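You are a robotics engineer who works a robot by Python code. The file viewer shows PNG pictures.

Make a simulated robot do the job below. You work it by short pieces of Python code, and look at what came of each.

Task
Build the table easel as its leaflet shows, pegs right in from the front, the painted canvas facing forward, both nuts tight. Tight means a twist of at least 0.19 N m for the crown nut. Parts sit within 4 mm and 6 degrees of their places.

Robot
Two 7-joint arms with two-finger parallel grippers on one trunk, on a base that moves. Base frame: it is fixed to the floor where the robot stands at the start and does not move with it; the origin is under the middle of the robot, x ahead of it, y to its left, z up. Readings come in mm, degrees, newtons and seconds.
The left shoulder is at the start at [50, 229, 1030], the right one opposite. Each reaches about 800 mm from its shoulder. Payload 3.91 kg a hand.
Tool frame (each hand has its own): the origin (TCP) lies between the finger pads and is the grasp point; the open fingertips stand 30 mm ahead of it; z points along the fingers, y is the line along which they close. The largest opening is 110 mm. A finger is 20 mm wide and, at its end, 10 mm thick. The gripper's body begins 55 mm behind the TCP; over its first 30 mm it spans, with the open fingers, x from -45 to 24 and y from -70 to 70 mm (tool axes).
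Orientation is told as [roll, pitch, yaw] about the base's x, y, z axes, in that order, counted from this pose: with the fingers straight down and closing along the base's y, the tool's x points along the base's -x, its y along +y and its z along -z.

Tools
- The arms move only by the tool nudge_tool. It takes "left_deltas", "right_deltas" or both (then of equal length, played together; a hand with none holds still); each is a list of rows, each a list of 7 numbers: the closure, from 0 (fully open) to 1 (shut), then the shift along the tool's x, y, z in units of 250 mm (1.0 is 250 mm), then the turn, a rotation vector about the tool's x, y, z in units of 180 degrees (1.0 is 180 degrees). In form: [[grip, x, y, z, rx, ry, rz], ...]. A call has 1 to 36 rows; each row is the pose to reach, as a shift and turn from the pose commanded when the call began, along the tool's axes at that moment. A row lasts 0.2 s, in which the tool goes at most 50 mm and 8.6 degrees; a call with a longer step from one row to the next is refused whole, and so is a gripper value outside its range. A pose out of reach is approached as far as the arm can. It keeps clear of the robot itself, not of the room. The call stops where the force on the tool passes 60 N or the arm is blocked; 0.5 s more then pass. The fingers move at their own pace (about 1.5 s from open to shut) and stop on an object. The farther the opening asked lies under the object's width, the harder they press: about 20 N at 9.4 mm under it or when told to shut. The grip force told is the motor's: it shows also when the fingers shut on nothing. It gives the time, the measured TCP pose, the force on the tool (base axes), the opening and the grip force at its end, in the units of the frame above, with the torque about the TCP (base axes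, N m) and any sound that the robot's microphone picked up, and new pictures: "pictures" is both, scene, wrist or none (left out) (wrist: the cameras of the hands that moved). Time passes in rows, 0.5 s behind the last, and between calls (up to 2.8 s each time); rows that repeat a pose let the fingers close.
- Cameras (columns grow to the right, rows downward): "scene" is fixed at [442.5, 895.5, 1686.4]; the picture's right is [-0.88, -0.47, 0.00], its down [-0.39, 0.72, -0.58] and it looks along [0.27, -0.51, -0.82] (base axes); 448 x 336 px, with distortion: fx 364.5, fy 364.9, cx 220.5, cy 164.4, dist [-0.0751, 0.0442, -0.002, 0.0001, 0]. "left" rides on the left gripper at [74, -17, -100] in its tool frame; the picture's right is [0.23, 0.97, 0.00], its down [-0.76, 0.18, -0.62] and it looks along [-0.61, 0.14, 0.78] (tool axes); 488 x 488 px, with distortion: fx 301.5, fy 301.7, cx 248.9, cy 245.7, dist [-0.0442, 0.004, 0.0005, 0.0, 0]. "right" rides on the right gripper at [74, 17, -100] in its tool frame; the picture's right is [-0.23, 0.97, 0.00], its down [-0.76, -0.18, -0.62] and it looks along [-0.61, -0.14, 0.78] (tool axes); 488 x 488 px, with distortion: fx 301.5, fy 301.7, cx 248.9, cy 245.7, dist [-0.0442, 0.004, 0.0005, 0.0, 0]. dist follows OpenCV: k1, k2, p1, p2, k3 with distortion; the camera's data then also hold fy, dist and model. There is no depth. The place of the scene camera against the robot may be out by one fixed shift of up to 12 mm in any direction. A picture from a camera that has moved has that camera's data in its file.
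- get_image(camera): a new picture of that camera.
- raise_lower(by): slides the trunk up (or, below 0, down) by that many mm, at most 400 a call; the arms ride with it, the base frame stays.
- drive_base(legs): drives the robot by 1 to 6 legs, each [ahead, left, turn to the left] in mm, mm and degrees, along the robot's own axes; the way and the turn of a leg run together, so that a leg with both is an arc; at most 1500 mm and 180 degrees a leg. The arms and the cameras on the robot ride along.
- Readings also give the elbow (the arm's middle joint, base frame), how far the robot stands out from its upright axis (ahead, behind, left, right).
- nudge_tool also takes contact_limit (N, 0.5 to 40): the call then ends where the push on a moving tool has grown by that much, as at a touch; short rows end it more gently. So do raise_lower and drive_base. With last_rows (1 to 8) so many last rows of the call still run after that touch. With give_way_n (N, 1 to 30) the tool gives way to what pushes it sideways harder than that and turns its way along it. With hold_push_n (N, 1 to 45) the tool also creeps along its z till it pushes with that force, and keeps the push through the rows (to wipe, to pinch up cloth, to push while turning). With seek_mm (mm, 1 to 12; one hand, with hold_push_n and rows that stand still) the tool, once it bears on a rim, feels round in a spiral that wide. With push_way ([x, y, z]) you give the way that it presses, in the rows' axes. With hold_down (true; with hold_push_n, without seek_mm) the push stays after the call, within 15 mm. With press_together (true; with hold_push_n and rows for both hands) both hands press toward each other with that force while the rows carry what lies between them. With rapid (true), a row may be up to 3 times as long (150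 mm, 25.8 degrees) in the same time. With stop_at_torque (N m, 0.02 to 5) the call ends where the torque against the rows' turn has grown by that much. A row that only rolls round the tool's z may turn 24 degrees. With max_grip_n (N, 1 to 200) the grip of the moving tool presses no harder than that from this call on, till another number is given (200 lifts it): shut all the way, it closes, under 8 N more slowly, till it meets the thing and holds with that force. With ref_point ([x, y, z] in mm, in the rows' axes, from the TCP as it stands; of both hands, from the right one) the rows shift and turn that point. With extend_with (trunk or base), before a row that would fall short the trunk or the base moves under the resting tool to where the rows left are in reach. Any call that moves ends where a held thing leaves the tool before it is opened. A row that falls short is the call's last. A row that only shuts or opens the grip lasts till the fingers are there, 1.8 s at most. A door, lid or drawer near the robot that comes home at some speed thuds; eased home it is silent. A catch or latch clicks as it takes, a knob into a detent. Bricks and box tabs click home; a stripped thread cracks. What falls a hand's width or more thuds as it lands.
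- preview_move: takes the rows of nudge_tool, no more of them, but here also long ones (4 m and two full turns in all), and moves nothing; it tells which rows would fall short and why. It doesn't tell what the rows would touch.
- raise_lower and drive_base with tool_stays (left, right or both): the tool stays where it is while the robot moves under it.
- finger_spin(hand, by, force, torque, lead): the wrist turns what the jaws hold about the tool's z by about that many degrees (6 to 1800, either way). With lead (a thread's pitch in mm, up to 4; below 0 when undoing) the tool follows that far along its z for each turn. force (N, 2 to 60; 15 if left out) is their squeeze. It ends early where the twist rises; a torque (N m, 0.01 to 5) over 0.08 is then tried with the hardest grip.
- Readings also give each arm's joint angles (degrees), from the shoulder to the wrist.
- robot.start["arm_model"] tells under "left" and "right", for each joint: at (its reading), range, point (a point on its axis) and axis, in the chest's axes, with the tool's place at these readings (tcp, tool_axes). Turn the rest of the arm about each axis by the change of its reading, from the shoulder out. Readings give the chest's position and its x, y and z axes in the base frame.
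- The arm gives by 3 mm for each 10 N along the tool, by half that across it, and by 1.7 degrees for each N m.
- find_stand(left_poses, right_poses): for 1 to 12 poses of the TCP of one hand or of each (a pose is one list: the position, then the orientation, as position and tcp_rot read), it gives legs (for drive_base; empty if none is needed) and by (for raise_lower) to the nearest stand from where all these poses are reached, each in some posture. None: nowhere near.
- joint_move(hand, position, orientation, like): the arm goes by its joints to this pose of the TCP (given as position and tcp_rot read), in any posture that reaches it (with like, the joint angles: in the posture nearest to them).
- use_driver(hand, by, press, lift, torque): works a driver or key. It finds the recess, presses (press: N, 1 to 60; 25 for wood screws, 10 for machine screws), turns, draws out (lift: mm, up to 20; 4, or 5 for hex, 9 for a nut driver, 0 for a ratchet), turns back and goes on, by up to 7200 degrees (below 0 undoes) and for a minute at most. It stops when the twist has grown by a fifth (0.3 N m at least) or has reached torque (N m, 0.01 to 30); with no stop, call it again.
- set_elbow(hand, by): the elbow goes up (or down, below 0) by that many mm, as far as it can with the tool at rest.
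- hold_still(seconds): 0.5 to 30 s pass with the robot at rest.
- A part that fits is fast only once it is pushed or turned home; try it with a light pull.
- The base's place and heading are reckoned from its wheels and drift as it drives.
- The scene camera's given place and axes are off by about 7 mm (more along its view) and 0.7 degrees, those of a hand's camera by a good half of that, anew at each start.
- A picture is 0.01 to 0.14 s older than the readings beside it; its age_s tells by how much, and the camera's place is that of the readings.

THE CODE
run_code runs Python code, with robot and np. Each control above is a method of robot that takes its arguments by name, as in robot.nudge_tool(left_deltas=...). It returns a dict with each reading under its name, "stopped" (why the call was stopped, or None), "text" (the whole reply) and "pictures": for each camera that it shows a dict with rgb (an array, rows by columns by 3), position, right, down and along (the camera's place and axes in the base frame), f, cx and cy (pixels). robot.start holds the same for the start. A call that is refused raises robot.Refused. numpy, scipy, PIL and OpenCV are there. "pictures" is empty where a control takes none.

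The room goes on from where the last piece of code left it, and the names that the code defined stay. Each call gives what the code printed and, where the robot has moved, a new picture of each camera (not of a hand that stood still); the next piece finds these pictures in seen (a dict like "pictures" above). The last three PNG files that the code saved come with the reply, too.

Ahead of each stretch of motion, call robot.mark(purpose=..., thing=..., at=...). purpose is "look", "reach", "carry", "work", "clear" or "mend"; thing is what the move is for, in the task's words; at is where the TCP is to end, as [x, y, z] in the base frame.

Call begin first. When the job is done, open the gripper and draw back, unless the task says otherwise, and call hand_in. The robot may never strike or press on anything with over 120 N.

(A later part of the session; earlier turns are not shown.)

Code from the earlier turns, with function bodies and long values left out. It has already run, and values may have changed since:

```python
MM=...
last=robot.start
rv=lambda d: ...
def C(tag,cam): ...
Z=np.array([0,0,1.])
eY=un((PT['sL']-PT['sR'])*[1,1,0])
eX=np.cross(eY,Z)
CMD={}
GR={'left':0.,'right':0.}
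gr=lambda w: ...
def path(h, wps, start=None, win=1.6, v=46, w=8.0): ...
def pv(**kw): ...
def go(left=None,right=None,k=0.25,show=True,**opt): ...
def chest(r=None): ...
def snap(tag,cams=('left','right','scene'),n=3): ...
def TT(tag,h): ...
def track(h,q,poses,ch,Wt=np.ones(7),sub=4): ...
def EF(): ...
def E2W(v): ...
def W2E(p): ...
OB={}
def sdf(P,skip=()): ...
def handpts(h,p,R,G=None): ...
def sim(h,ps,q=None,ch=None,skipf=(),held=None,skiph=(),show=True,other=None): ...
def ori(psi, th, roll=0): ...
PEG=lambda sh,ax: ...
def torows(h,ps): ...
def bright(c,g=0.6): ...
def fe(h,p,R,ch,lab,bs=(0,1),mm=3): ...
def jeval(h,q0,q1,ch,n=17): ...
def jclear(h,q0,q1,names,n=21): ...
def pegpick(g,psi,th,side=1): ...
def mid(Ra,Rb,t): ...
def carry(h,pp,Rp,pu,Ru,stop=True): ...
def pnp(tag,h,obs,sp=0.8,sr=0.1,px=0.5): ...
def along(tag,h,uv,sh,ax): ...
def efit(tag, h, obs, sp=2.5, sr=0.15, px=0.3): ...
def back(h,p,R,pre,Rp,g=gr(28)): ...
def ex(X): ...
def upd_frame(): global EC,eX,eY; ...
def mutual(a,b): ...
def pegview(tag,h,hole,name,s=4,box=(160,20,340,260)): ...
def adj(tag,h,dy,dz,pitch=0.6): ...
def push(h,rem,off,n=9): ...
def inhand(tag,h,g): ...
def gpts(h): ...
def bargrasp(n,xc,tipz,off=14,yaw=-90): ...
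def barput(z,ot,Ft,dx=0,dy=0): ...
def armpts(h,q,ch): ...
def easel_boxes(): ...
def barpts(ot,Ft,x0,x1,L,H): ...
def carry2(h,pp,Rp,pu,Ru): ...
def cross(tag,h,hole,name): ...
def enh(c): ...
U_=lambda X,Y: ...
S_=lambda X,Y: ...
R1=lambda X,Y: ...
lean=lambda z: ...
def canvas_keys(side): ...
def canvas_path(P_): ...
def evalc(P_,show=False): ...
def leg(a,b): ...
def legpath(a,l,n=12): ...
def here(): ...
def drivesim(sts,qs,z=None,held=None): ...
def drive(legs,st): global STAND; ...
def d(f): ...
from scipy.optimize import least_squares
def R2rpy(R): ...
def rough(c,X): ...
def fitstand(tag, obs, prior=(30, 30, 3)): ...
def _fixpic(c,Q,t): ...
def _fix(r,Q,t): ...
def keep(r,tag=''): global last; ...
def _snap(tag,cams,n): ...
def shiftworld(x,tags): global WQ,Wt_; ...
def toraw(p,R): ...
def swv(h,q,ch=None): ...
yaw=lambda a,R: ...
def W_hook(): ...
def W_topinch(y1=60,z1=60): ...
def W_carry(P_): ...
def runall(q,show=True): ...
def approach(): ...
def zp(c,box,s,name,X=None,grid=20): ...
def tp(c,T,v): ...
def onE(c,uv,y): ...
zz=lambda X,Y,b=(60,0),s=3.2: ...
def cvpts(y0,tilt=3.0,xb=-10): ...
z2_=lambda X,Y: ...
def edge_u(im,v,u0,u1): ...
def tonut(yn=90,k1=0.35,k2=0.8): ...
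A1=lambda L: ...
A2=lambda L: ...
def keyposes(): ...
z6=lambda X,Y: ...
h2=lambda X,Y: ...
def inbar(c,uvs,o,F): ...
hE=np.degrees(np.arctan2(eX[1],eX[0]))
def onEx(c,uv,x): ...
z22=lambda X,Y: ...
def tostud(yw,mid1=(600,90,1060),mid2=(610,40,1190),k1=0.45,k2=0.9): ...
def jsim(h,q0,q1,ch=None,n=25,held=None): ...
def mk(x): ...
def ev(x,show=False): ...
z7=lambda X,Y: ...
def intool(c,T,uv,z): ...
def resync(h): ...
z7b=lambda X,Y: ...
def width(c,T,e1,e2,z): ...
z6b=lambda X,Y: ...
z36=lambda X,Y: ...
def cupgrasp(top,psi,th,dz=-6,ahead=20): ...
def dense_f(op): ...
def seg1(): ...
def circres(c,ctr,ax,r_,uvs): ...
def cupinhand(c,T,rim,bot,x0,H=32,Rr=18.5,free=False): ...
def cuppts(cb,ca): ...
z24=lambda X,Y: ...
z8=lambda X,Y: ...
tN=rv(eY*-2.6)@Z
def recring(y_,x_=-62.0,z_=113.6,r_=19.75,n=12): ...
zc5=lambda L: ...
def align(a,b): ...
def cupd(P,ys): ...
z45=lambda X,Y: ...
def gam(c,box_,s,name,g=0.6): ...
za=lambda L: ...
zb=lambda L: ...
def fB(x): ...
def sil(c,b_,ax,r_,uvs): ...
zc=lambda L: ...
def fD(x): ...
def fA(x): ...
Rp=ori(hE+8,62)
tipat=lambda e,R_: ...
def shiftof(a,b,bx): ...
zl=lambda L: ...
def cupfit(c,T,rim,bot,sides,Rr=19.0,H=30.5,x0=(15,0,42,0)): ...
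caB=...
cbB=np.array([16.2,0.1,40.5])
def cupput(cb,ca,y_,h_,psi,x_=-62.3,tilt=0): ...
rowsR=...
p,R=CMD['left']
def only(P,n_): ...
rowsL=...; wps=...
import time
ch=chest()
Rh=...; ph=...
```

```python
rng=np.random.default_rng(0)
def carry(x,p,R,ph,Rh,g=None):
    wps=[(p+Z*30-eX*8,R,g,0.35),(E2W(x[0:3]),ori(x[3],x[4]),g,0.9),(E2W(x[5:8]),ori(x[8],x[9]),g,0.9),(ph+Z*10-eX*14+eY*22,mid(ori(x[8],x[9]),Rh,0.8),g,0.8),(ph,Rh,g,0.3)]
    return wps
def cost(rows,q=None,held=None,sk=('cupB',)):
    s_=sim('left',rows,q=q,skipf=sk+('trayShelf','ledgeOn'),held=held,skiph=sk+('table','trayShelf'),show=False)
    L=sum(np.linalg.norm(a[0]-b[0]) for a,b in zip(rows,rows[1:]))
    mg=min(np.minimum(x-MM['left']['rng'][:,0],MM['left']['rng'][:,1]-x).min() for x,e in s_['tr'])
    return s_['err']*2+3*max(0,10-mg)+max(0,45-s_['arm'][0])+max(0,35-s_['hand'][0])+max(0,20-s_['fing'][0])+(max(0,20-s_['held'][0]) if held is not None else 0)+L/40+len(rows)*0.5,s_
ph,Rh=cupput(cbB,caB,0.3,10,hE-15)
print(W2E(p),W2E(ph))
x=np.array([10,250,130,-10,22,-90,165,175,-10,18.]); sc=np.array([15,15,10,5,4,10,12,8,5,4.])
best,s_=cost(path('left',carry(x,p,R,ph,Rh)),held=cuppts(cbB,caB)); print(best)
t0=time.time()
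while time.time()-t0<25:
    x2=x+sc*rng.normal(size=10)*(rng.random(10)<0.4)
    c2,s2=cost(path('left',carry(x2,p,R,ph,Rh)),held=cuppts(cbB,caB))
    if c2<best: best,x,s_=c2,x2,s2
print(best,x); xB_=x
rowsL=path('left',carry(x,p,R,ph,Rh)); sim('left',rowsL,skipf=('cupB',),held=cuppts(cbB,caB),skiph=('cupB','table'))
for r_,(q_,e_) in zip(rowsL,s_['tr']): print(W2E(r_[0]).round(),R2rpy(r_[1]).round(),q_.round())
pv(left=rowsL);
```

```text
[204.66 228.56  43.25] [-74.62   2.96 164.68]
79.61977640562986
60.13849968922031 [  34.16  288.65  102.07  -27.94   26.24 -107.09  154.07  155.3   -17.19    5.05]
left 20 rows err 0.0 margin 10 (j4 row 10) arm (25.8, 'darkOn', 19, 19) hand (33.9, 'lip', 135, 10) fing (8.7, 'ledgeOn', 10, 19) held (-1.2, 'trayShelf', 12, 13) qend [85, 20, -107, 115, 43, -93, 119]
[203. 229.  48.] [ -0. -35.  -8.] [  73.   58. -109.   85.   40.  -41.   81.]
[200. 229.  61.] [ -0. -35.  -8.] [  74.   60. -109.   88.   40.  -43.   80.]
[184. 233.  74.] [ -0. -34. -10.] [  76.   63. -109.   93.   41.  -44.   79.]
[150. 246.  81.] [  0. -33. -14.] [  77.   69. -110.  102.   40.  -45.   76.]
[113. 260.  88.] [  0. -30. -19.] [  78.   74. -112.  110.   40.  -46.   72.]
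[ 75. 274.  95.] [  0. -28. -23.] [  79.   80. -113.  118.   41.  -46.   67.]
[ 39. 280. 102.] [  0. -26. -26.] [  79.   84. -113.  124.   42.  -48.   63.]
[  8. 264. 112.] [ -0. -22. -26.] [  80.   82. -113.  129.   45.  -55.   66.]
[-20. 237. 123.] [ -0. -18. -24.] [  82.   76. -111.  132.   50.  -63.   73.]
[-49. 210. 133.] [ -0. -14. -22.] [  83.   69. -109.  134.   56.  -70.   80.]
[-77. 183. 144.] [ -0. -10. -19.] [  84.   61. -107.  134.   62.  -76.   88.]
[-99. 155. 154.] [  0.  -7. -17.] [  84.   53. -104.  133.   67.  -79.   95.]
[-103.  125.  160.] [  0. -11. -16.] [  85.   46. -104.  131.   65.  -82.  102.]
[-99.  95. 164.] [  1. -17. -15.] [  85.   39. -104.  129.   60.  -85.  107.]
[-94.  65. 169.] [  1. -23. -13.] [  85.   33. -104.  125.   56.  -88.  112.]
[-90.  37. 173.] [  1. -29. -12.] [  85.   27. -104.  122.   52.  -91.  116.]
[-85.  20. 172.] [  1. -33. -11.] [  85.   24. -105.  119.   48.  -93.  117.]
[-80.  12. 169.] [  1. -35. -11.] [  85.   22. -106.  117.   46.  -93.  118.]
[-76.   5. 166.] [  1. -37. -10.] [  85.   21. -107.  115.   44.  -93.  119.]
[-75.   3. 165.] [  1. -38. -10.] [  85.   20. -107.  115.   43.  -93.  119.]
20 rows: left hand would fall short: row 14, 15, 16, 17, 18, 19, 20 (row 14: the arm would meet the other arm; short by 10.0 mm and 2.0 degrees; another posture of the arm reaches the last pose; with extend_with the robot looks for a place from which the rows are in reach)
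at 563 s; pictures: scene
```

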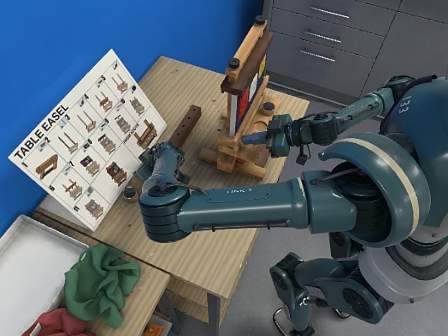

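```python
for q_ in ([85,20,-107,115,43,-93,119],[72,23,-95,115,35,-101,110],[57,22,-78,115,21,-109,95],[71,33,-97,127,32,-102,112]):
    A_=armpts('left',np.array(q_,float),ch); print(q_,sdf(A_))
    print([tuple(np.r_[W2E(a[:3]),a[3]].round().astype(int).tolist()) for a in A_[::2]])
for n_ in ('darkOn','crownOn','nutL','canvas','trayBar','trayShelf','ledgeOn','lip'):
    c_,F_,h_=OB[n_]; print(n_,W2E(c_).round(),h_.round())
```

```text
[85, 20, -107, 115, 43, -93, 119] (26.6, 'darkOn', 19)
[(-220, 325, 422, 52), (-137, 299, 414, 52), (-55, 273, 405, 52), (-177, 45, 325, 29), (-162, 63, 331, 29), (-146, 80, 337, 29), (-131, 97, 343, 29), (-116, 115, 349, 29), (-100, 132, 355, 29), (-85, 150, 361, 29), (-70, 167, 367, 35), (-54, 184, 374, 35), (-39, 202, 380, 35), (-24, 219, 386, 35)]
[72, 23, -95, 115, 35, -101, 110] (35.6, 'darkOn', 19)
[(-222, 332, 404, 52), (-141, 312, 378, 52), (-60, 292, 353, 52), (-175, 50, 315, 29), (-160, 69, 316, 29), (-146, 88, 318, 29), (-131, 107, 320, 29), (-116, 126, 321, 29), (-102, 145, 323, 29), (-87, 164, 324, 29), (-73, 183, 326, 35), (-58, 202, 327, 35), (-44, 221, 329, 35), (-29, 240, 330, 35)]
[57, 22, -78, 115, 21, -109, 95] (52.8, 'canvas', 19)
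[(-230, 336, 385, 52), (-156, 319, 341, 52), (-83, 303, 297, 52), (-174, 49, 319, 29), (-162, 69, 314, 29), (-150, 89, 310, 29), (-138, 109, 305, 29), (-125, 129, 301, 29), (-113, 150, 296, 29), (-101, 170, 291, 29), (-89, 190, 287, 35), (-77, 210, 282, 35), (-65, 230, 278, 35), (-53, 251, 273, 35)]
[71, 33, -97, 127, 32, -102, 112] (73.9, 'darkOn', 14)
[(-219, 348, 405, 52), (-136, 344, 379, 52), (-53, 339, 354, 52), (-176, 111, 314, 29), (-161, 129, 316, 29), (-145, 147, 318, 29), (-130, 166, 319, 29), (-115, 184, 321, 29), (-99, 203, 323, 29), (-84, 221, 324, 29), (-69, 239, 326, 35), (-53, 258, 328, 35), (-38, 276, 329, 35), (-22, 294, 331, 35)]
darkOn [ -8.  -0. 331.] [ 27. 119.  12.]
crownOn [ -3.  -1. 376.] [ 14. 110.   6.]
nutL [ -3.  90. 389.] [14. 14.  8.]
canvas [-19.  -0. 252.] [ 10. 121.  76.]
trayBar [ -9.  -0. 116.] [ 28. 130.  16.]
trayShelf [-63.  -0. 108.] [ 28. 130.   8.]
ledgeOn [ -9.   0. 166.] [ 28. 139.  12.]
lip [-30.   0. 180.] [  4. 138.   4.]
at 563 s; pictures: none, as the robot has not moved
```

```python
ph,Rh=cupput(cbB,caB,0.3,10,hE-18)
pm,Rm=cupput(cbB,caB,55,22,hE-20,x_=-72,tilt=6)
def carry(x,p,R,pm,Rm,g=None):
    return [(p+Z*30-eX*8,R,g,0.35),(E2W(x[0:3]),ori(x[3],x[4]),g,0.9),(E2W(x[5:8]),ori(x[8],x[9]),g,0.9),(pm,Rm,g,0.7)]
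def cost(rows,q=None,held=None,sk=('cupB',)):
    s_=sim('left',rows,q=q,skipf=sk,held=held,skiph=sk+('table',),show=False)
    L=sum(np.linalg.norm(a[0]-b[0]) for a,b in zip(rows,rows[1:]))
    mg=min(np.minimum(x-MM['left']['rng'][:,0],MM['left']['rng'][:,1]-x).min() for x,e in s_['tr'])
    return s_['err']*2+3*max(0,9-mg)+max(0,55-s_['arm'][0])+max(0,35-s_['hand'][0])+max(0,20-s_['fing'][0])+(2*max(0,16-s_['held'][0]) if held is not None else 0)+L/40+len(rows)*0.5+max(0,s_['q'][0]-76)*0.7,s_
x=np.array([34,288,115,-28,26,-95,165,180,-20,14.])
best,s_=cost(path('left',carry(x,p,R,pm,Rm)),held=cuppts(cbB,caB)); print(best)
t0=time.time()
while time.time()-t0<35:
    x2=x+sc*rng.normal(size=10)*(rng.random(10)<0.4)
    c2,s2=cost(path('left',carry(x2,p,R,pm,Rm)),held=cuppts(cbB,caB))
    if c2<best: best,x,s_=c2,x2,s2
print(best,x); xB_=x
rowsL=path('left',carry(x,p,R,pm,Rm)); s_=sim('left',rowsL,skipf=('cupB',),held=cuppts(cbB,caB),skiph=('cupB','table'))
for r_,(q_,e_) in zip(rowsL,s_['tr']): print(W2E(r_[0]).round(),R2rpy(r_[1]).round(),q_.round())
sim('left',path('left',[(ph,Rh,None,0.4)],start=rowsL[-1]),q=s_['q'],held=cuppts(cbB,caB))
Rr_=ori(hE+40,47); pr=E2W((-145,-145,215))
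rowsR=path('right',[(tipat((-38.5,94,148.8),Rp),Rp,1.0,0.05),(tipat((-70,94,157),Rp),Rp,1.0,0.45),(E2W((-140,0,200)),mid(Rp,Rr_,0.45),gr(40),0.9),(pr,Rr_,gr(70),0.8)])
sim('right',rowsR,skipf=('pegL2',)); print(mutual(rowsL,rowsR))
pv(left=rowsL,right=rowsR);
```

```text
53.91151481890858
41.5704790192355 [  33.74  260.67  115.41  -27.34   29.27 -120.98  145.08  187.02  -27.77    0.37]
left 19 rows err 0.0 margin 9 (j4 row 9) arm (64.1, 'darkOn', 13, 18) hand (34.7, 'canvas', 141, 18) fing (11.8, 'ledgeOn', 10, 18) held (13.8, 'leaf', 13, 0) qend [86, 33, -106, 128, 45, -89, 115]
[203. 229.  48.] [ -0. -35.  -8.] [  73.   59. -109.   85.   40.  -41.   81.]
[200. 229.  62.] [ -0. -35.  -8.] [  75.   60. -109.   88.   40.  -43.   80.]
[183. 231.  75.] [ -0. -35. -10.] [  76.   63. -109.   94.   40.  -44.   79.]
[148. 238.  86.] [  0. -33. -14.] [  77.   68. -110.  103.   39.  -46.   77.]
[109. 246.  96.] [  0. -32. -19.] [  78.   73. -111.  112.   38.  -48.   74.]
[ 70. 253. 106.] [  0. -31. -23.] [  79.   78. -112.  120.   38.  -49.   71.]
[ 33. 254. 117.] [  0. -28. -27.] [  80.   81. -112.  127.   40.  -52.   68.]
[  1. 236. 131.] [  0. -23. -27.] [  82.   78. -111.  131.   46.  -60.   68.]
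[-30. 213. 145.] [  0. -17. -28.] [  84.   72. -109.  134.   54.  -68.   72.]
[-61. 190. 159.] [  0. -12. -28.] [  86.   65. -107.  135.   63.  -74.   76.]
[-91. 167. 173.] [  0.  -6. -28.] [  88.   57. -104.  134.   72.  -78.   80.]
[-113.  146.  184.] [  0.  -3. -27.] [  89.   51. -102.  133.   78.  -81.   85.]
[-114.  131.  185.] [  0.  -6. -26.] [  89.   48. -102.  132.   75.  -81.   90.]
[-108.  117.  184.] [  0. -11. -24.] [  89.   45. -102.  132.   69.  -82.   95.]
[-101.  103.  182.] [  0. -16. -21.] [  88.   43. -103.  132.   63.  -83.  100.]
[-95.  89. 181.] [  0. -21. -19.] [  88.   40. -104.  131.   58.  -84.  105.]
[-88.  75. 179.] [ -1. -26. -17.] [  87.   37. -105.  130.   52.  -86.  110.]
[-82.  63. 178.] [ -1. -31. -15.] [  86.   34. -106.  128.   47.  -88.  113.]
[-80.  59. 178.] [ -2. -32. -14.] [  86.   33. -106.  128.   45.  -89.  115.]
left 5 rows err 0.0 margin 17 (j4 row 0) arm (28.9, 'darkOn', 19, 4) hand (34.7, 'canvas', 42, 0) fing (7.7, 'ledgeOn', 10, 3) held (6.0, 'trayShelf', 5, 4) qend [84, 22, -107, 116, 42, -92, 117]
right 12 rows err 0.0 margin 18 (j4 row 6) arm (167.5, 'trayShelf', 6, 0) hand (50.0, 'trayShelf', 90, 0) fing (3.9, 'ledgeOn', 10, 0) held None qend [84, 53, -99, 109, 103, -34, -29]
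114.0
19 rows: every row is in reach
at 563 s; pictures: scene
```

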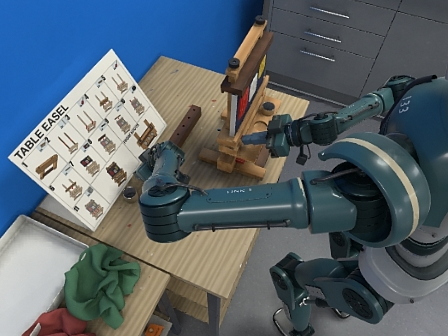

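```python
x2=x.copy(); x2[9]=12; x2[5]=-112; x2[4]=26
rows2=path('left',carry(x2,p,R,pm,Rm)); s2=sim('left',rows2,skipf=('cupB',),held=cuppts(cbB,caB),skiph=('cupB','table'))
if s2['mg']>=6 and s2['err']<0.5 and s2['hand'][0]>28: rowsL=rows2; print('mild')
print(pv(left=rowsL,right=rowsR)['text'])
robot.mark(purpose='carry',thing='cup',at=toraw(ph,Rh)[0])
r=go(left=rowsL,right=rowsR)
del OB['cupB']
o=snap('cB2',n=3); cl=C('cB2','left'); Tl=TT('cB2','left'); c=C('cB2','right'); T=TT('cB2','right')
print('cup bottom',W2E(Tl[0]+Tl[1]@cbB))
zp(cl,(20,40,400,300),3,'a.png',recring(0.3,-62.3,112.8,19.66)+recring(62.3,-62.3,112.8,19.66)+recring(-61.7,-62.3,112.8,19.66))
zp(c,(150,80,480,300),3.5,'b.png',recring(0.3,-62.3,112.8,19.66)+recring(62.3,-62.3,112.8,19.66)) if False else gam(c,(130,60,480,300),3,'b.png',0.8)
```

```text
left 17 rows err 0.0 margin 6 (j4 row 10) arm (64.3, 'darkOn', 13, 16) hand (34.7, 'canvas', 141, 16) fing (11.8, 'ledgeOn', 10, 16) held (13.8, 'leaf', 13, 0) qend [84, 34, -105, 128, 45, -90, 114]
19 rows: every row is in reach
every row is in reach
t 567.1 stopped: None
left p [635.14 274.28 936.3 ] rpy [ -1.8  -32.3  -13.71] | -cmd [-1.47 -0.3  -1.26] [-0.24, 0.02, 0.03] fk-cmd [-2.49 -0.93 -2.7 ] 
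   F [-0.3, -0.8, 0.7] T [0.01, 0.04, 0.01] open 36.7 gf 8.9 q [86.3, 32.8, -107.2, 127.8, 45.2, -88.7, 115.6] elb [696.9, 550.5, 1168.1]
right p [591.4   65.65 975.1 ] rpy [ -0.4  -47.1   45.39] | -cmd [ 0.69 -0.33  0.2 ] [-0.12, -0.26, -0.17] fk-cmd [-0.76  0.37 -0.96] 
   F [0.3, -0.4, 0.0] T [-0.06, 0.03, 0.0] open 70.6 gf 0.1 q [83.4, 52.8, -98.3, 109.5, 102.4, -34.5, -28.7] elb [225.9, -157.1, 1165.0]
   left joints allow a turn about the tool's z of: [320.0, -130.0]
   right joints allow a turn about the tool's z of: [240.0, -140.0]
   chest position: [231.2, 368.0, 1191.8]
cup bottom [-74.75  54.56 133.12]
at 567 s; pictures: scene, right, left, a.png, b.png
```

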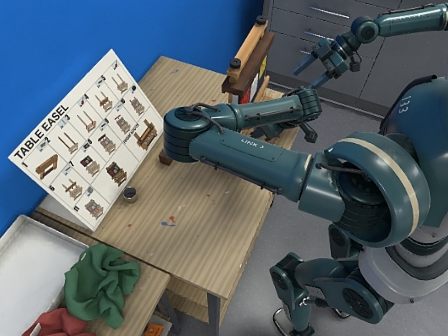

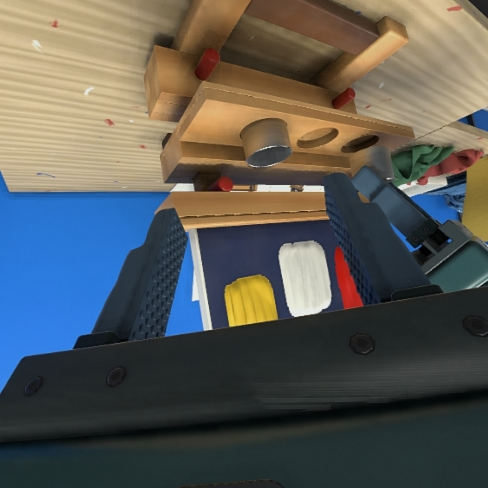

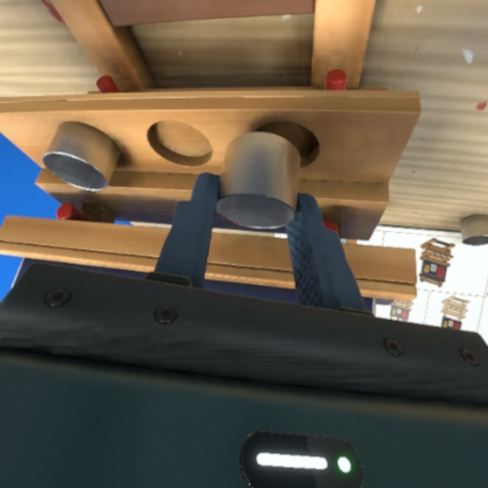

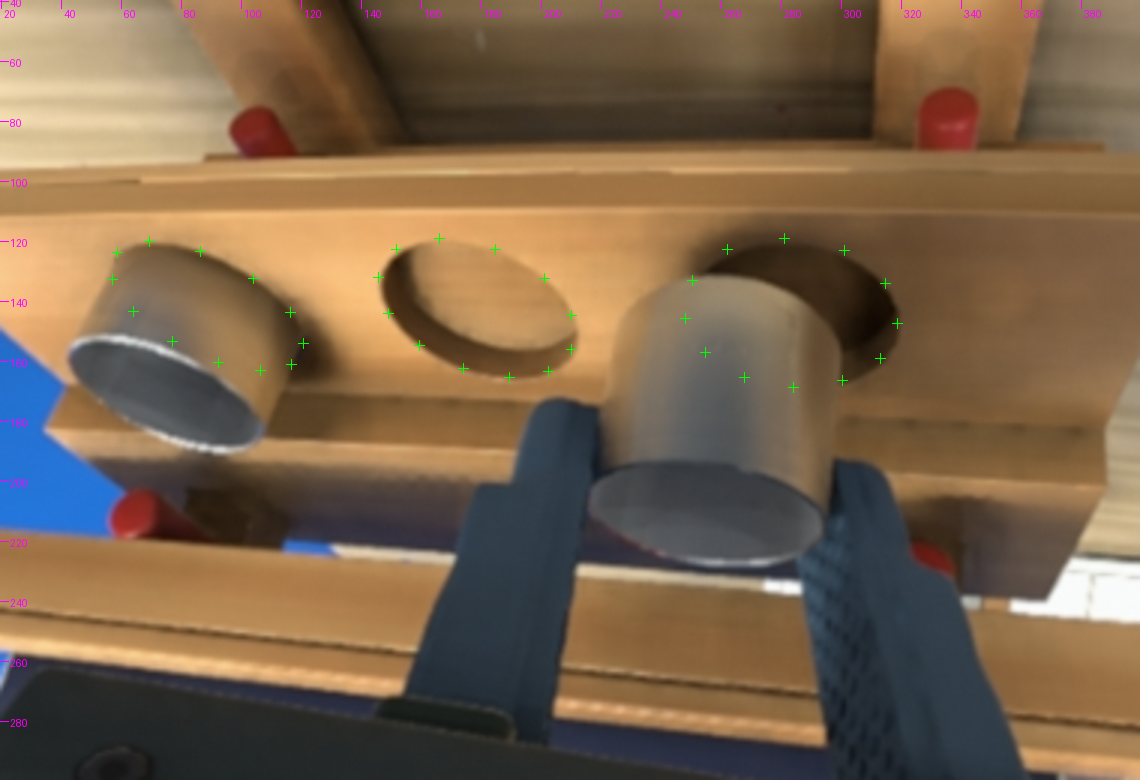

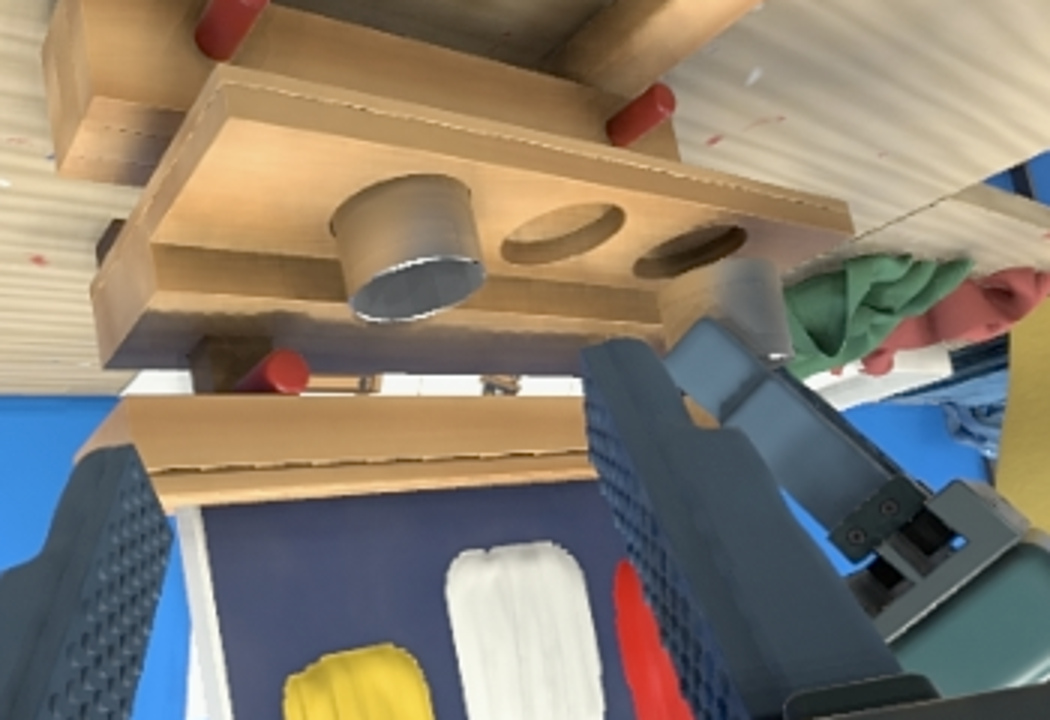

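```python
gam(cl,(135,105,225,180),12,'a.png',0.8)
gam(cl,(205,115,325,240),8.5 if False else 8,'b.png',0.8)
gam(c,(285,115,405,190),9,'c.png',0.8)
```

```text
at 567 s; pictures: a.png, b.png, c.png
```

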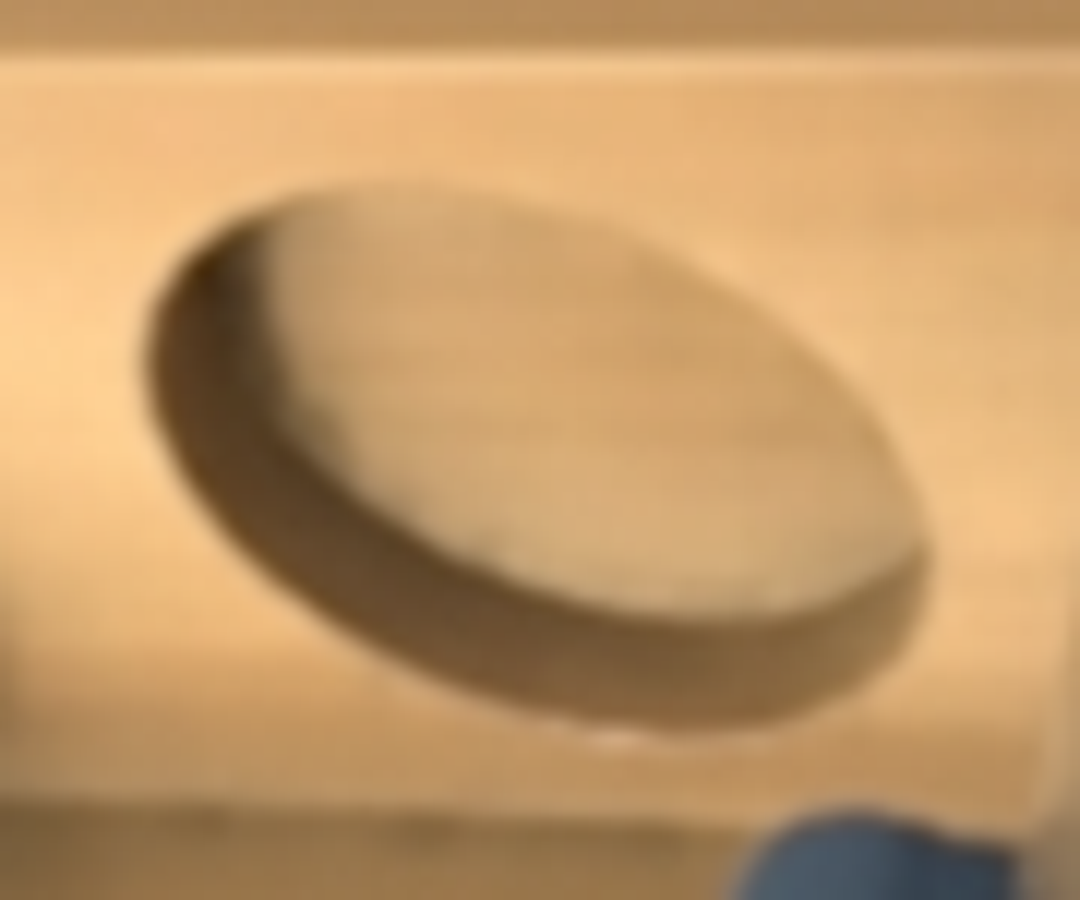

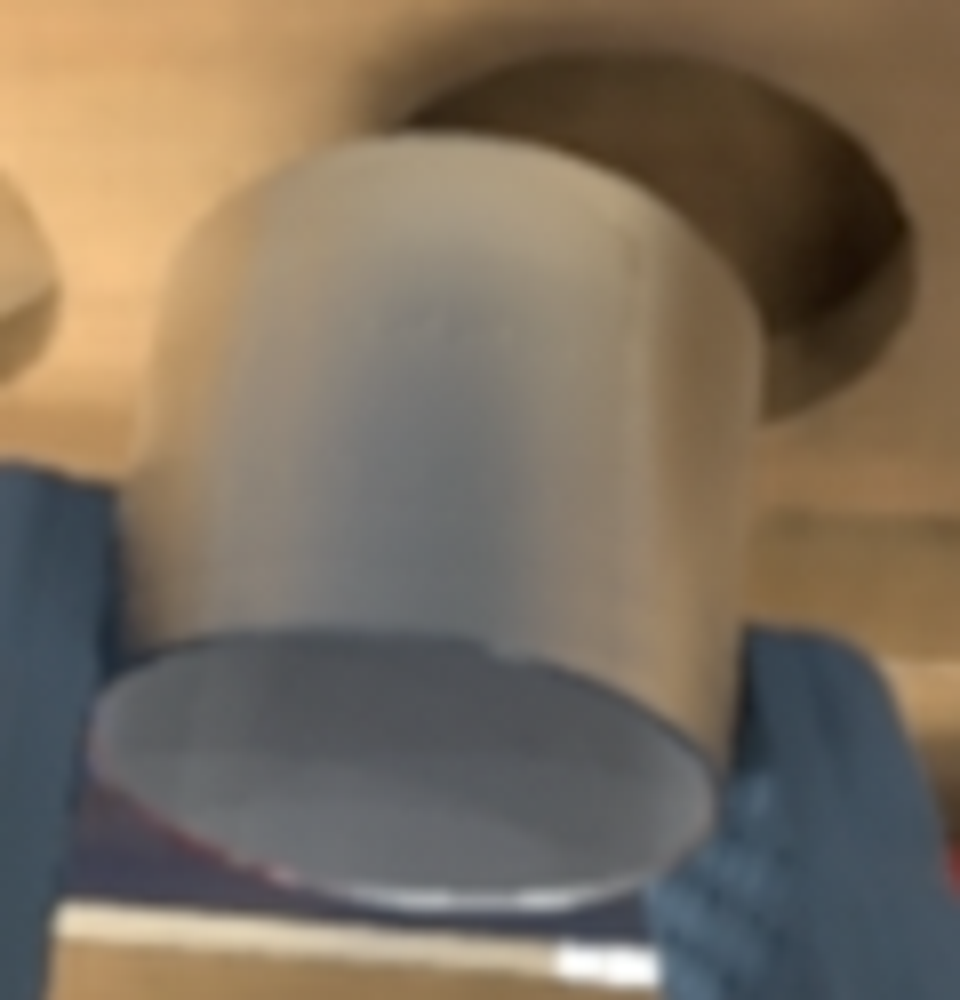

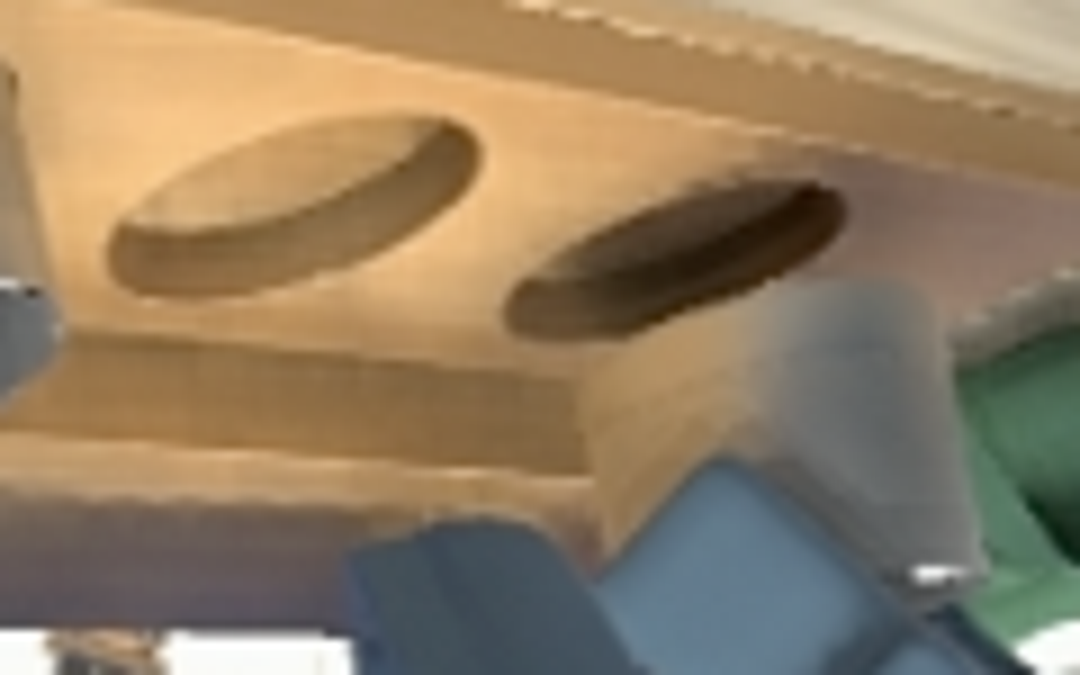

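```python
Zf=lambda b,s:(lambda L:[zz(x,y,b,s) for x,y in L])
z1=Zf((135,105),12); z2=Zf((205,115),8); z3=Zf((285,115),9)
rB=z1([(143,360),(170,280),(260,208),(400,180),(560,207),(700,272),(830,370),(910,475),(935,570),(900,660),(800,718),(680,736),(520,712),(380,655),(260,565),(175,460)])
rC=z2([(405,122),(490,70),(620,50),(750,72),(850,140),(910,225),(912,300),(860,380),(780,420)])
rBr=z3([(106,255),(140,205),(230,150),(330,117),(420,112),(470,127),(483,160),(440,210),(340,265),(240,295),(170,299),(120,285)])
rCr=z3([(502,312),(540,265),(630,215),(780,180),(830,187),(848,212),(810,260),(620,335),(560,342),(515,333)])
for nm,cam,L1,L2 in (('left',cl,rB,rC),('right',c,rBr,rCr)):
  for Rr in (19.66,):
    def f(x): return np.r_[circres(cam,E2W(x[:3]),tN,x[3],L1),circres(cam,E2W(x[:3])+eY*62,tN,x[3],L2)]
    s=least_squares(f,[-62,0,112.8,19.66]); print(nm,s.x,np.abs(s.fun).max())
    s=least_squares(lambda x:f(np.r_[x,19.66]),[-62,0,112.8]); print(nm,s.x,np.abs(s.fun).max())
rimB=z2([(88,735),(115,680),(200,638),(320,625),(460,637),(580,670),(680,725),(722,795),(700,850),(620,895),(500,912),(380,902),(260,868),(150,812)])
botB=z2([(180,260),(240,190),(330,145),(430,128),(540,145),(650,200),(730,270),(762,330)])
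sidesB=z2([(160,330),(125,500),(762,380),(750,520),(735,700)])
Tfake=(Tl[0],Tl[1])
def cupfit2(c,T,rim,bot,sides,a0,Rr=19.0,H=31,x0=(15,0,42,0)):
    def f(x):
        ax=T[1]@rv([0,x[3],0])@a0; b_=T[0]+T[1]@x[:3]
        return np.r_[circres(c,b_+ax*(H+x[4]),ax,Rr,rim),circres(c,b_,ax,Rr-0.2,bot),sil(c,b_,ax,Rr-0.2,sides),x[3]/3,x[4]/1.0]
    s=least_squares(f,np.r_[x0,0]); print(s.x,np.abs(s.fun).max().round(1),'E',W2E(T[0]+T[1]@s.x[:3])); return s.x[:3],rv([0,s.x[3],0])@a0
for Rr in (18.8,19,19.2):
    b_,a_=cupfit2(cl,Tl,rimB,botB,sidesB,caB,Rr)
    print('  right-cam silhouette res px',np.round(sil(c,Tl[0]+Tl[1]@b_,Tl[1]@a_,Rr-0.2,z3([(580,400),(598,540),(945,340),(985,560)])),1)/2)
```

```text
left [-61.24   0.55 112.69  19.61] 1.0948638883494466
left [-61.08   0.48 112.58] 1.0594496238425652
right [-61.68   0.69 111.67  19.53] 0.6118135910266952
right [-61.     1.54 111.26] 0.6692815387515727
[17.91  0.21 43.87 -1.65  0.1 ] 1.1 E [-74.42  54.46 129.36]
  right-cam silhouette res px [-0.1   0.85  0.7   0.3 ]
[17.36  0.4  45.25 -1.61  0.35] 1.1 E [-73.22  54.21 128.48]
  right-cam silhouette res px [-1.4 -0.5  1.7  1.3]
[16.8   0.6  46.64 -1.57  0.6 ] 1.1 E [-72.03  53.96 127.6 ]
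  right-cam silhouette res px [-2.7  -1.8   2.65  2.3 ]
at 567 s; pictures: none, as the robot has not moved
```

```python
cbB,caB=cupfit2(cl,Tl,rimB,botB,sidesB,caB,18.8)
ph,Rh=cupput(cbB,caB,0.55,4.5,hE-18,x_=-61.3)
resync('left'); p,R=CMD['left']
rows=path('left',[(ph+Z*5+eY*10-eX*2,Rh,None,0.45),(ph,Rh,None,0.12)])
rows+=[rows[-1]]
s_=sim('left',rows,held=cuppts(cbB,caB)); print(mutual(rows,[CMD['right']+(0.4,)])); pv(left=rows)
r=go(left=rows)
o=snap('cB3',n=3); cl=C('cB3','left'); Tl=TT('cB3','left'); c=C('cB3','right')
print('cup bottom',W2E(Tl[0]+Tl[1]@cbB), sdf(armpts('left',np.array(last['left_joint angles']),chest())))
gam(cl,(205,105,325,240),8,'b.png',0.8)
gam(c,(270,115,370,190),10,'c.png',0.8)
```

```text
[17.91  0.21 43.87 -1.65  0.1 ] 1.1 E [-74.42  54.46 129.36]
left 7 rows err 0.0 margin 17 (j4 row 0) arm (28.1, 'darkOn', 19, 5) hand (33.7, 'canvas', 141, 5) fing (7.1, 'ledgeOn', 10, 2) held (0.5, 'trayShelf', 5, 5) qend [85, 22, -107, 115, 44, -91, 116]
56.0
7 rows: every row is in reach
t 568.8 stopped: None
left p [650.19 221.14 924.1 ] rpy [  1.2  -36.5  -13.51] | -cmd [1.1  0.77 0.95] [0.23, -0.28, -0.09] fk-cmd [2.48 0.64 2.05] 
   F [0.0, 0.3, -1.1] T [0.03, 0.01, -0.02] open 36.7 gf 9.1 q [85.4, 21.9, -107.5, 115.3, 44.4, -90.7, 115.8] elb [689.0, 492.0, 1160.1]
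   left joints allow a turn about the tool's z of: [310.0, -130.0]
   chest position: [232.4, 368.1, 1191.3]
cup bottom [-59.88   1.05 118.52] (27.8, 'darkOn', 19)
at 569 s; pictures: scene, left, b.png, c.png
```

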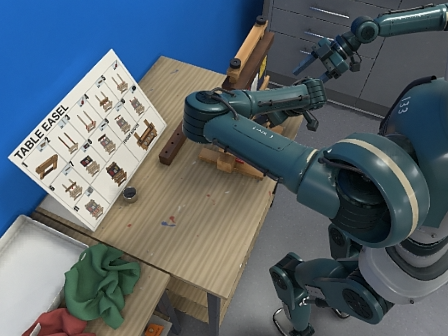

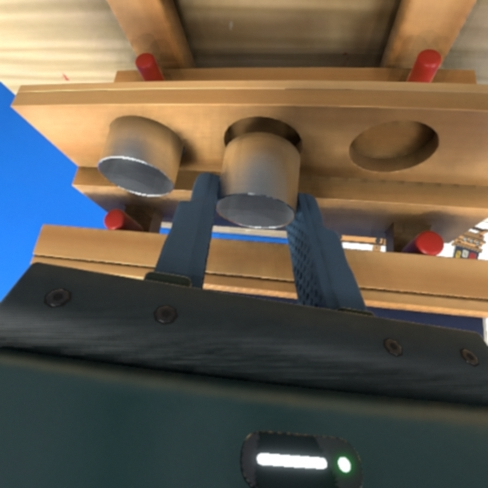

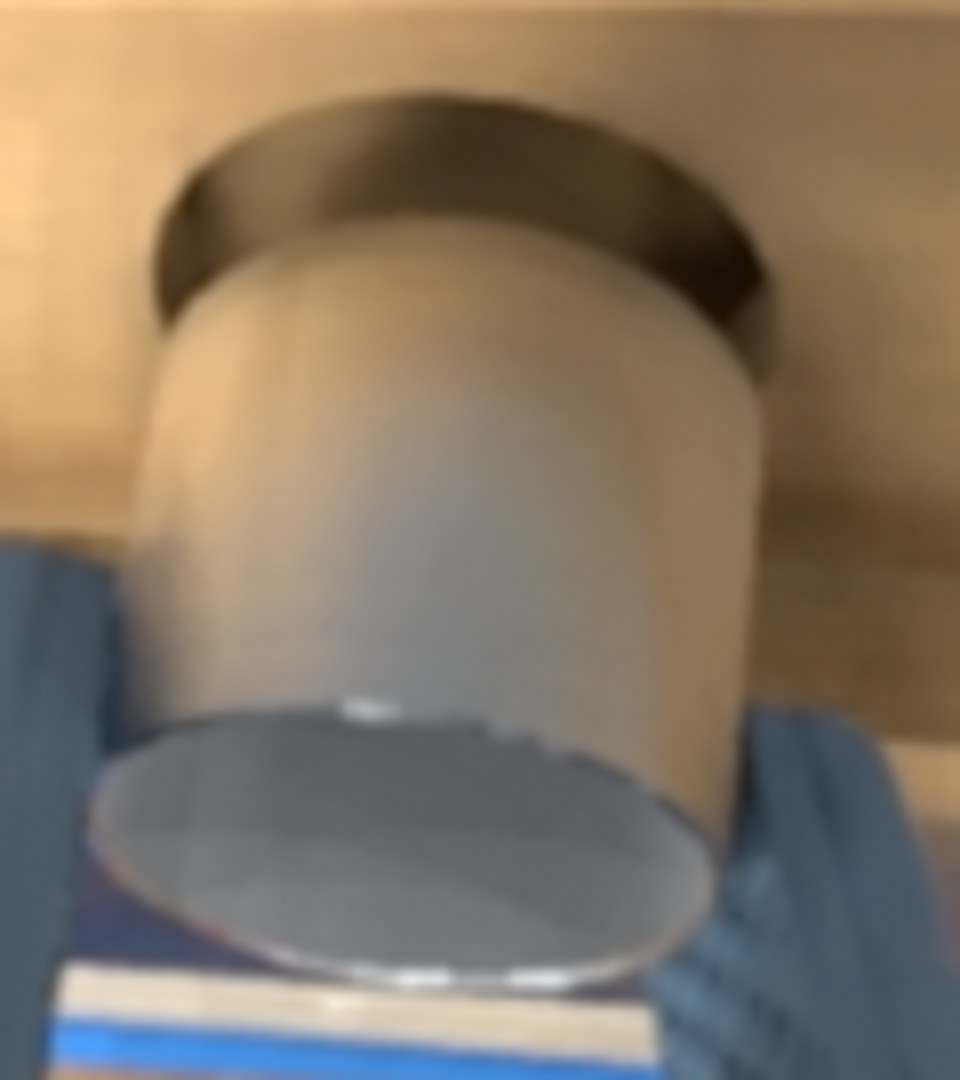

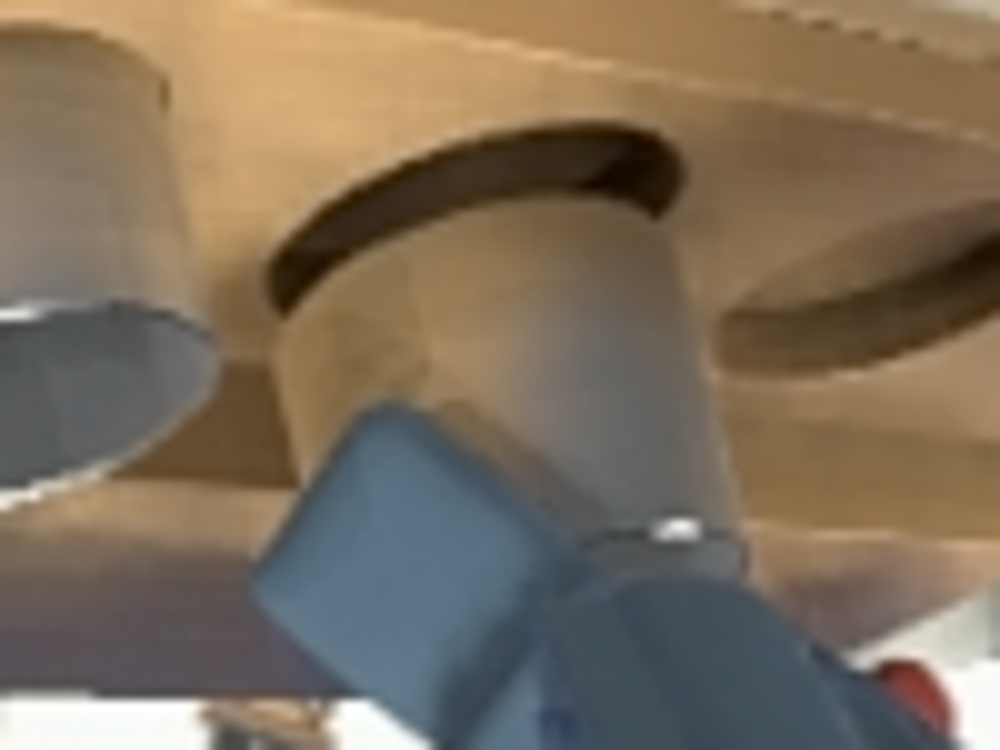

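```python
z2=Zf((205,105),8); z3=Zf((270,115),10)
recL=z2([(160,325),(153,265),(185,195),(280,122),(430,90),(560,110),(680,170),(755,255),(780,325),(765,380)])
botL=z2([(175,330),(230,268),(320,228),(430,213),(540,230),(650,280),(730,345),(762,410)])
sidL=z2([(152,420),(128,580),(762,460),(752,600),(735,780)])
rimL=z2([(86,818),(115,760),(200,718),(320,704),(460,717),(580,750),(680,805),(722,875),(700,930),(620,975),(500,992),(380,982),(260,948),(150,892)])
recR=z3([(272,308),(264,275),(300,225),(380,172),(480,135),(590,120),(660,135),(686,170),(668,208)])
botR=z3([(285,318),(340,265),(430,218),(540,194),(620,200),(665,225)])
sidR=z3([(278,380),(298,470),(690,270),(718,400),(745,540)])
def relfit(cams,Rc=18.9,Rr=19.6,ax=None):
    # cams: (cam,rec,bot,sides); unknown: recess centre per camera, common cup offset
    n=len(cams)
    def f(x):
        out=[]
        for i,(cam,rec,bot,sd) in enumerate(cams):
            ctr=E2W(x[3+3*i:6+3*i]); b_=ctr+eX*x[0]+eY*x[1]+tN*x[2]
            out+=list(circres(cam,ctr,tN,Rr,rec))+list(circres(cam,b_,ax,Rc-0.2,bot))+list(np.array(sil(cam,b_,ax,Rc-0.1,sd))*(1 if i==0 else 0.5))+[(x[5+3*i]-112.5)/1.5]
        return np.array(out)
    return f
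f=relfit([(cl,recL,botL,sidL),(c,recR,botR,sidR)],ax=Tl[1]@caB)
s=least_squares(f,[0,0,5]+[-61.3,0.5,112.5]*2); print(s.x,s.fun.round(1))
b_,a_=cupfit2(cl,Tl,rimL,botL,sidL,caB,18.8); print(Tl[1]@a_,tN)
```

```text
[  2.49   0.37   5.56 -62.35   0.56 113.21 -62.18  -0.73 112.76] [ 0.4  0.  -0.6 -0.   0.7  0.5 -0.1 -0.6  0.2  0.1  0.1 -0.1  0.   0.4  0.  -0.7 -0.4  0.1  0.4 -0.3  0.1  0.4  0.2  0.5  0.2  0.2 -0.1 -0.1 -0.2
 -0.2 -0.2  0.2  0.  -0.1  0.2  0.6  0.3 -0.2 -0.2  0.   0.1  0.8  0.3 -0.4  0.2]
[18.19  0.02 42.92  0.19 -0.21] 0.9 E [-60.69   1.1  119.11]
[-0.05 -0.01  1.  ] [-0.05 -0.    1.  ]
at 569 s; pictures: none, as the robot has not moved
```

```python
resync('left'); p,R=CMD['left']
d=-eX*2.4-eY*0.4
rows=[(p+d*0.7-tN*1.2,R,GR['left']),(p+d-tN*2.6,R,GR['left']),(p+d-tN*3.4,R,GR['left'])]
T0=Tl
r=go(left=rows)
o=snap('cB4',n=3); cl=C('cB4','left'); Tl=TT('cB4','left'); c=C('cB4','right')
print('moved',EF().T@(Tl[0]+Tl[1]@cbB-T0[0]-T0[1]@cbB))
gam(cl,(205,105,325,240),8,'b.png',0.8)
gam(c,(270,115,370,190),10,'c.png',0.8)
```

```text
t 569.7 stopped: None
left p [649.18 220.25 920.3 ] rpy [  1.2  -36.5  -13.51] | -cmd [ 0.5  -0.22 -0.95] [-0.03, -0.0, 0.01] fk-cmd [ 0.59  0.7  -0.45] 
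   F [-0.2, 0.3, -0.4] T [0.03, -0.02, 0.02] open 36.7 gf 9.5 q [84.8, 21.6, -107.8, 115.2, 43.8, -90.8, 116.3] elb [686.1, 491.3, 1154.8]
   left joints allow a turn about the tool's z of: [310.0, -130.0]
   chest position: [232.3, 368.1, 1191.3]
moved [-1.23 -0.17 -3.75]
at 570 s; pictures: scene, left, b.png, c.png
```

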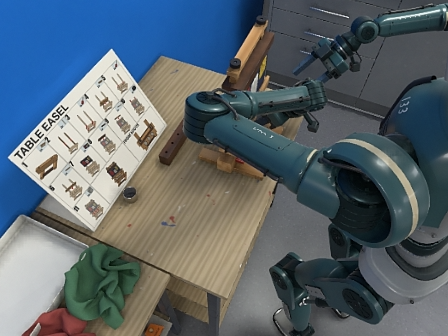

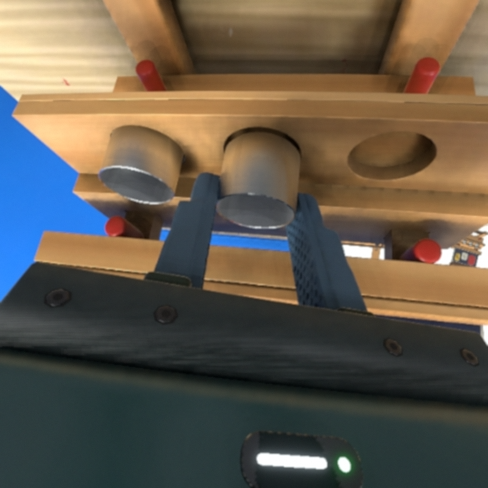

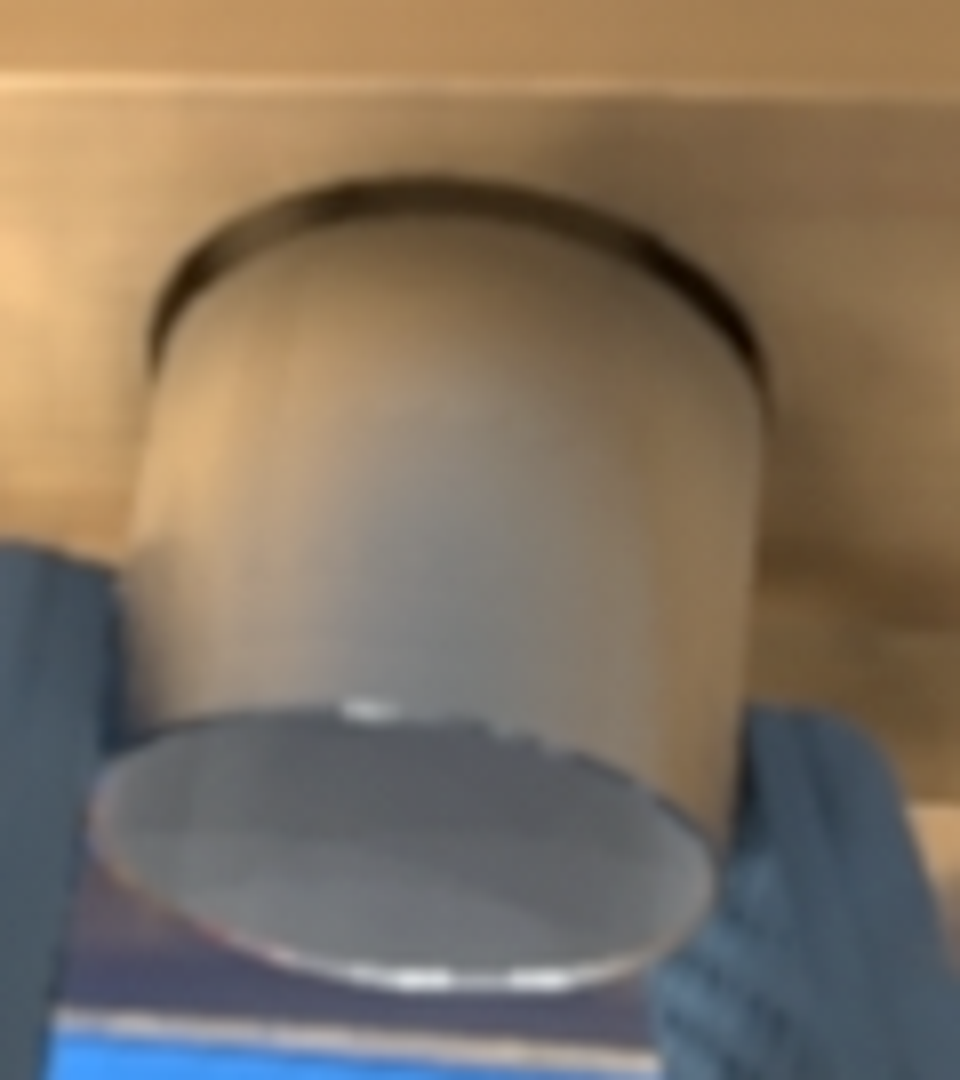

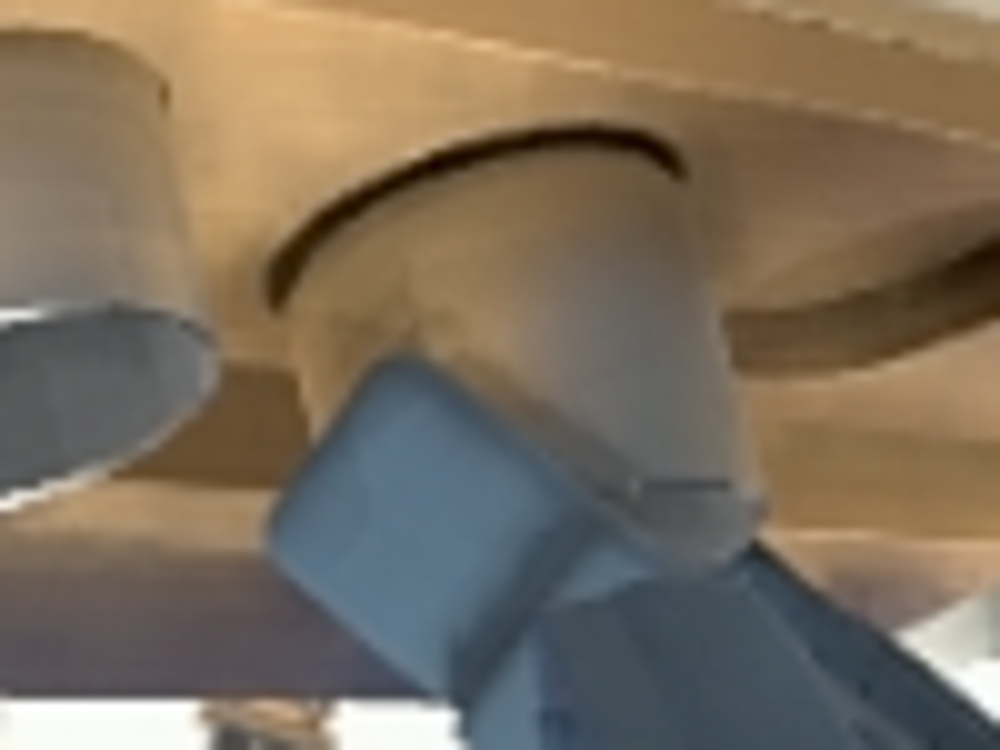

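```python
recL=z2([(148,350),(165,295),(220,235),(310,190),(420,173),(540,193),(650,240),(735,315),(770,385)])
recR=z3([(268,300),(272,258),(320,210),(390,168),(480,135),(580,122),(655,135),(685,168)])
botR=z3([(290,295),(350,222),(440,173),(540,147),(620,148),(670,175)])
sidR=z3([(290,350),(308,430),(700,230),(730,360),(760,500)])
f=relfit([(cl,recL,botL,sidL),(c,recR,botR,sidR)],ax=Tl[1]@caB)
s=least_squares(f,[0,0,2]+[-61.3,0.5,112.5]*2); print(s.x,s.fun.round(1))
```

```text
[ -0.11   0.57   1.99 -61.01   0.18 112.96 -61.8   -0.28 112.5 ] [ 0.2 -0.5 -0.5  0.3  0.8  0.1 -0.3 -0.6  0.2  0.2 -0.   0.1  0.5  0.1 -0.7 -0.3  0.2  0.4 -0.3  0.2  0.4  0.3  0.3 -0.1  0.1 -0.1  0.   0.1 -0.1
 -0.1  0.3 -0.5 -0.1  0.3  0.3  0.  -0.6  0.2  0.3  0.5  0.1 -0.3  0. ]
at 570 s; pictures: none, as the robot has not moved
```

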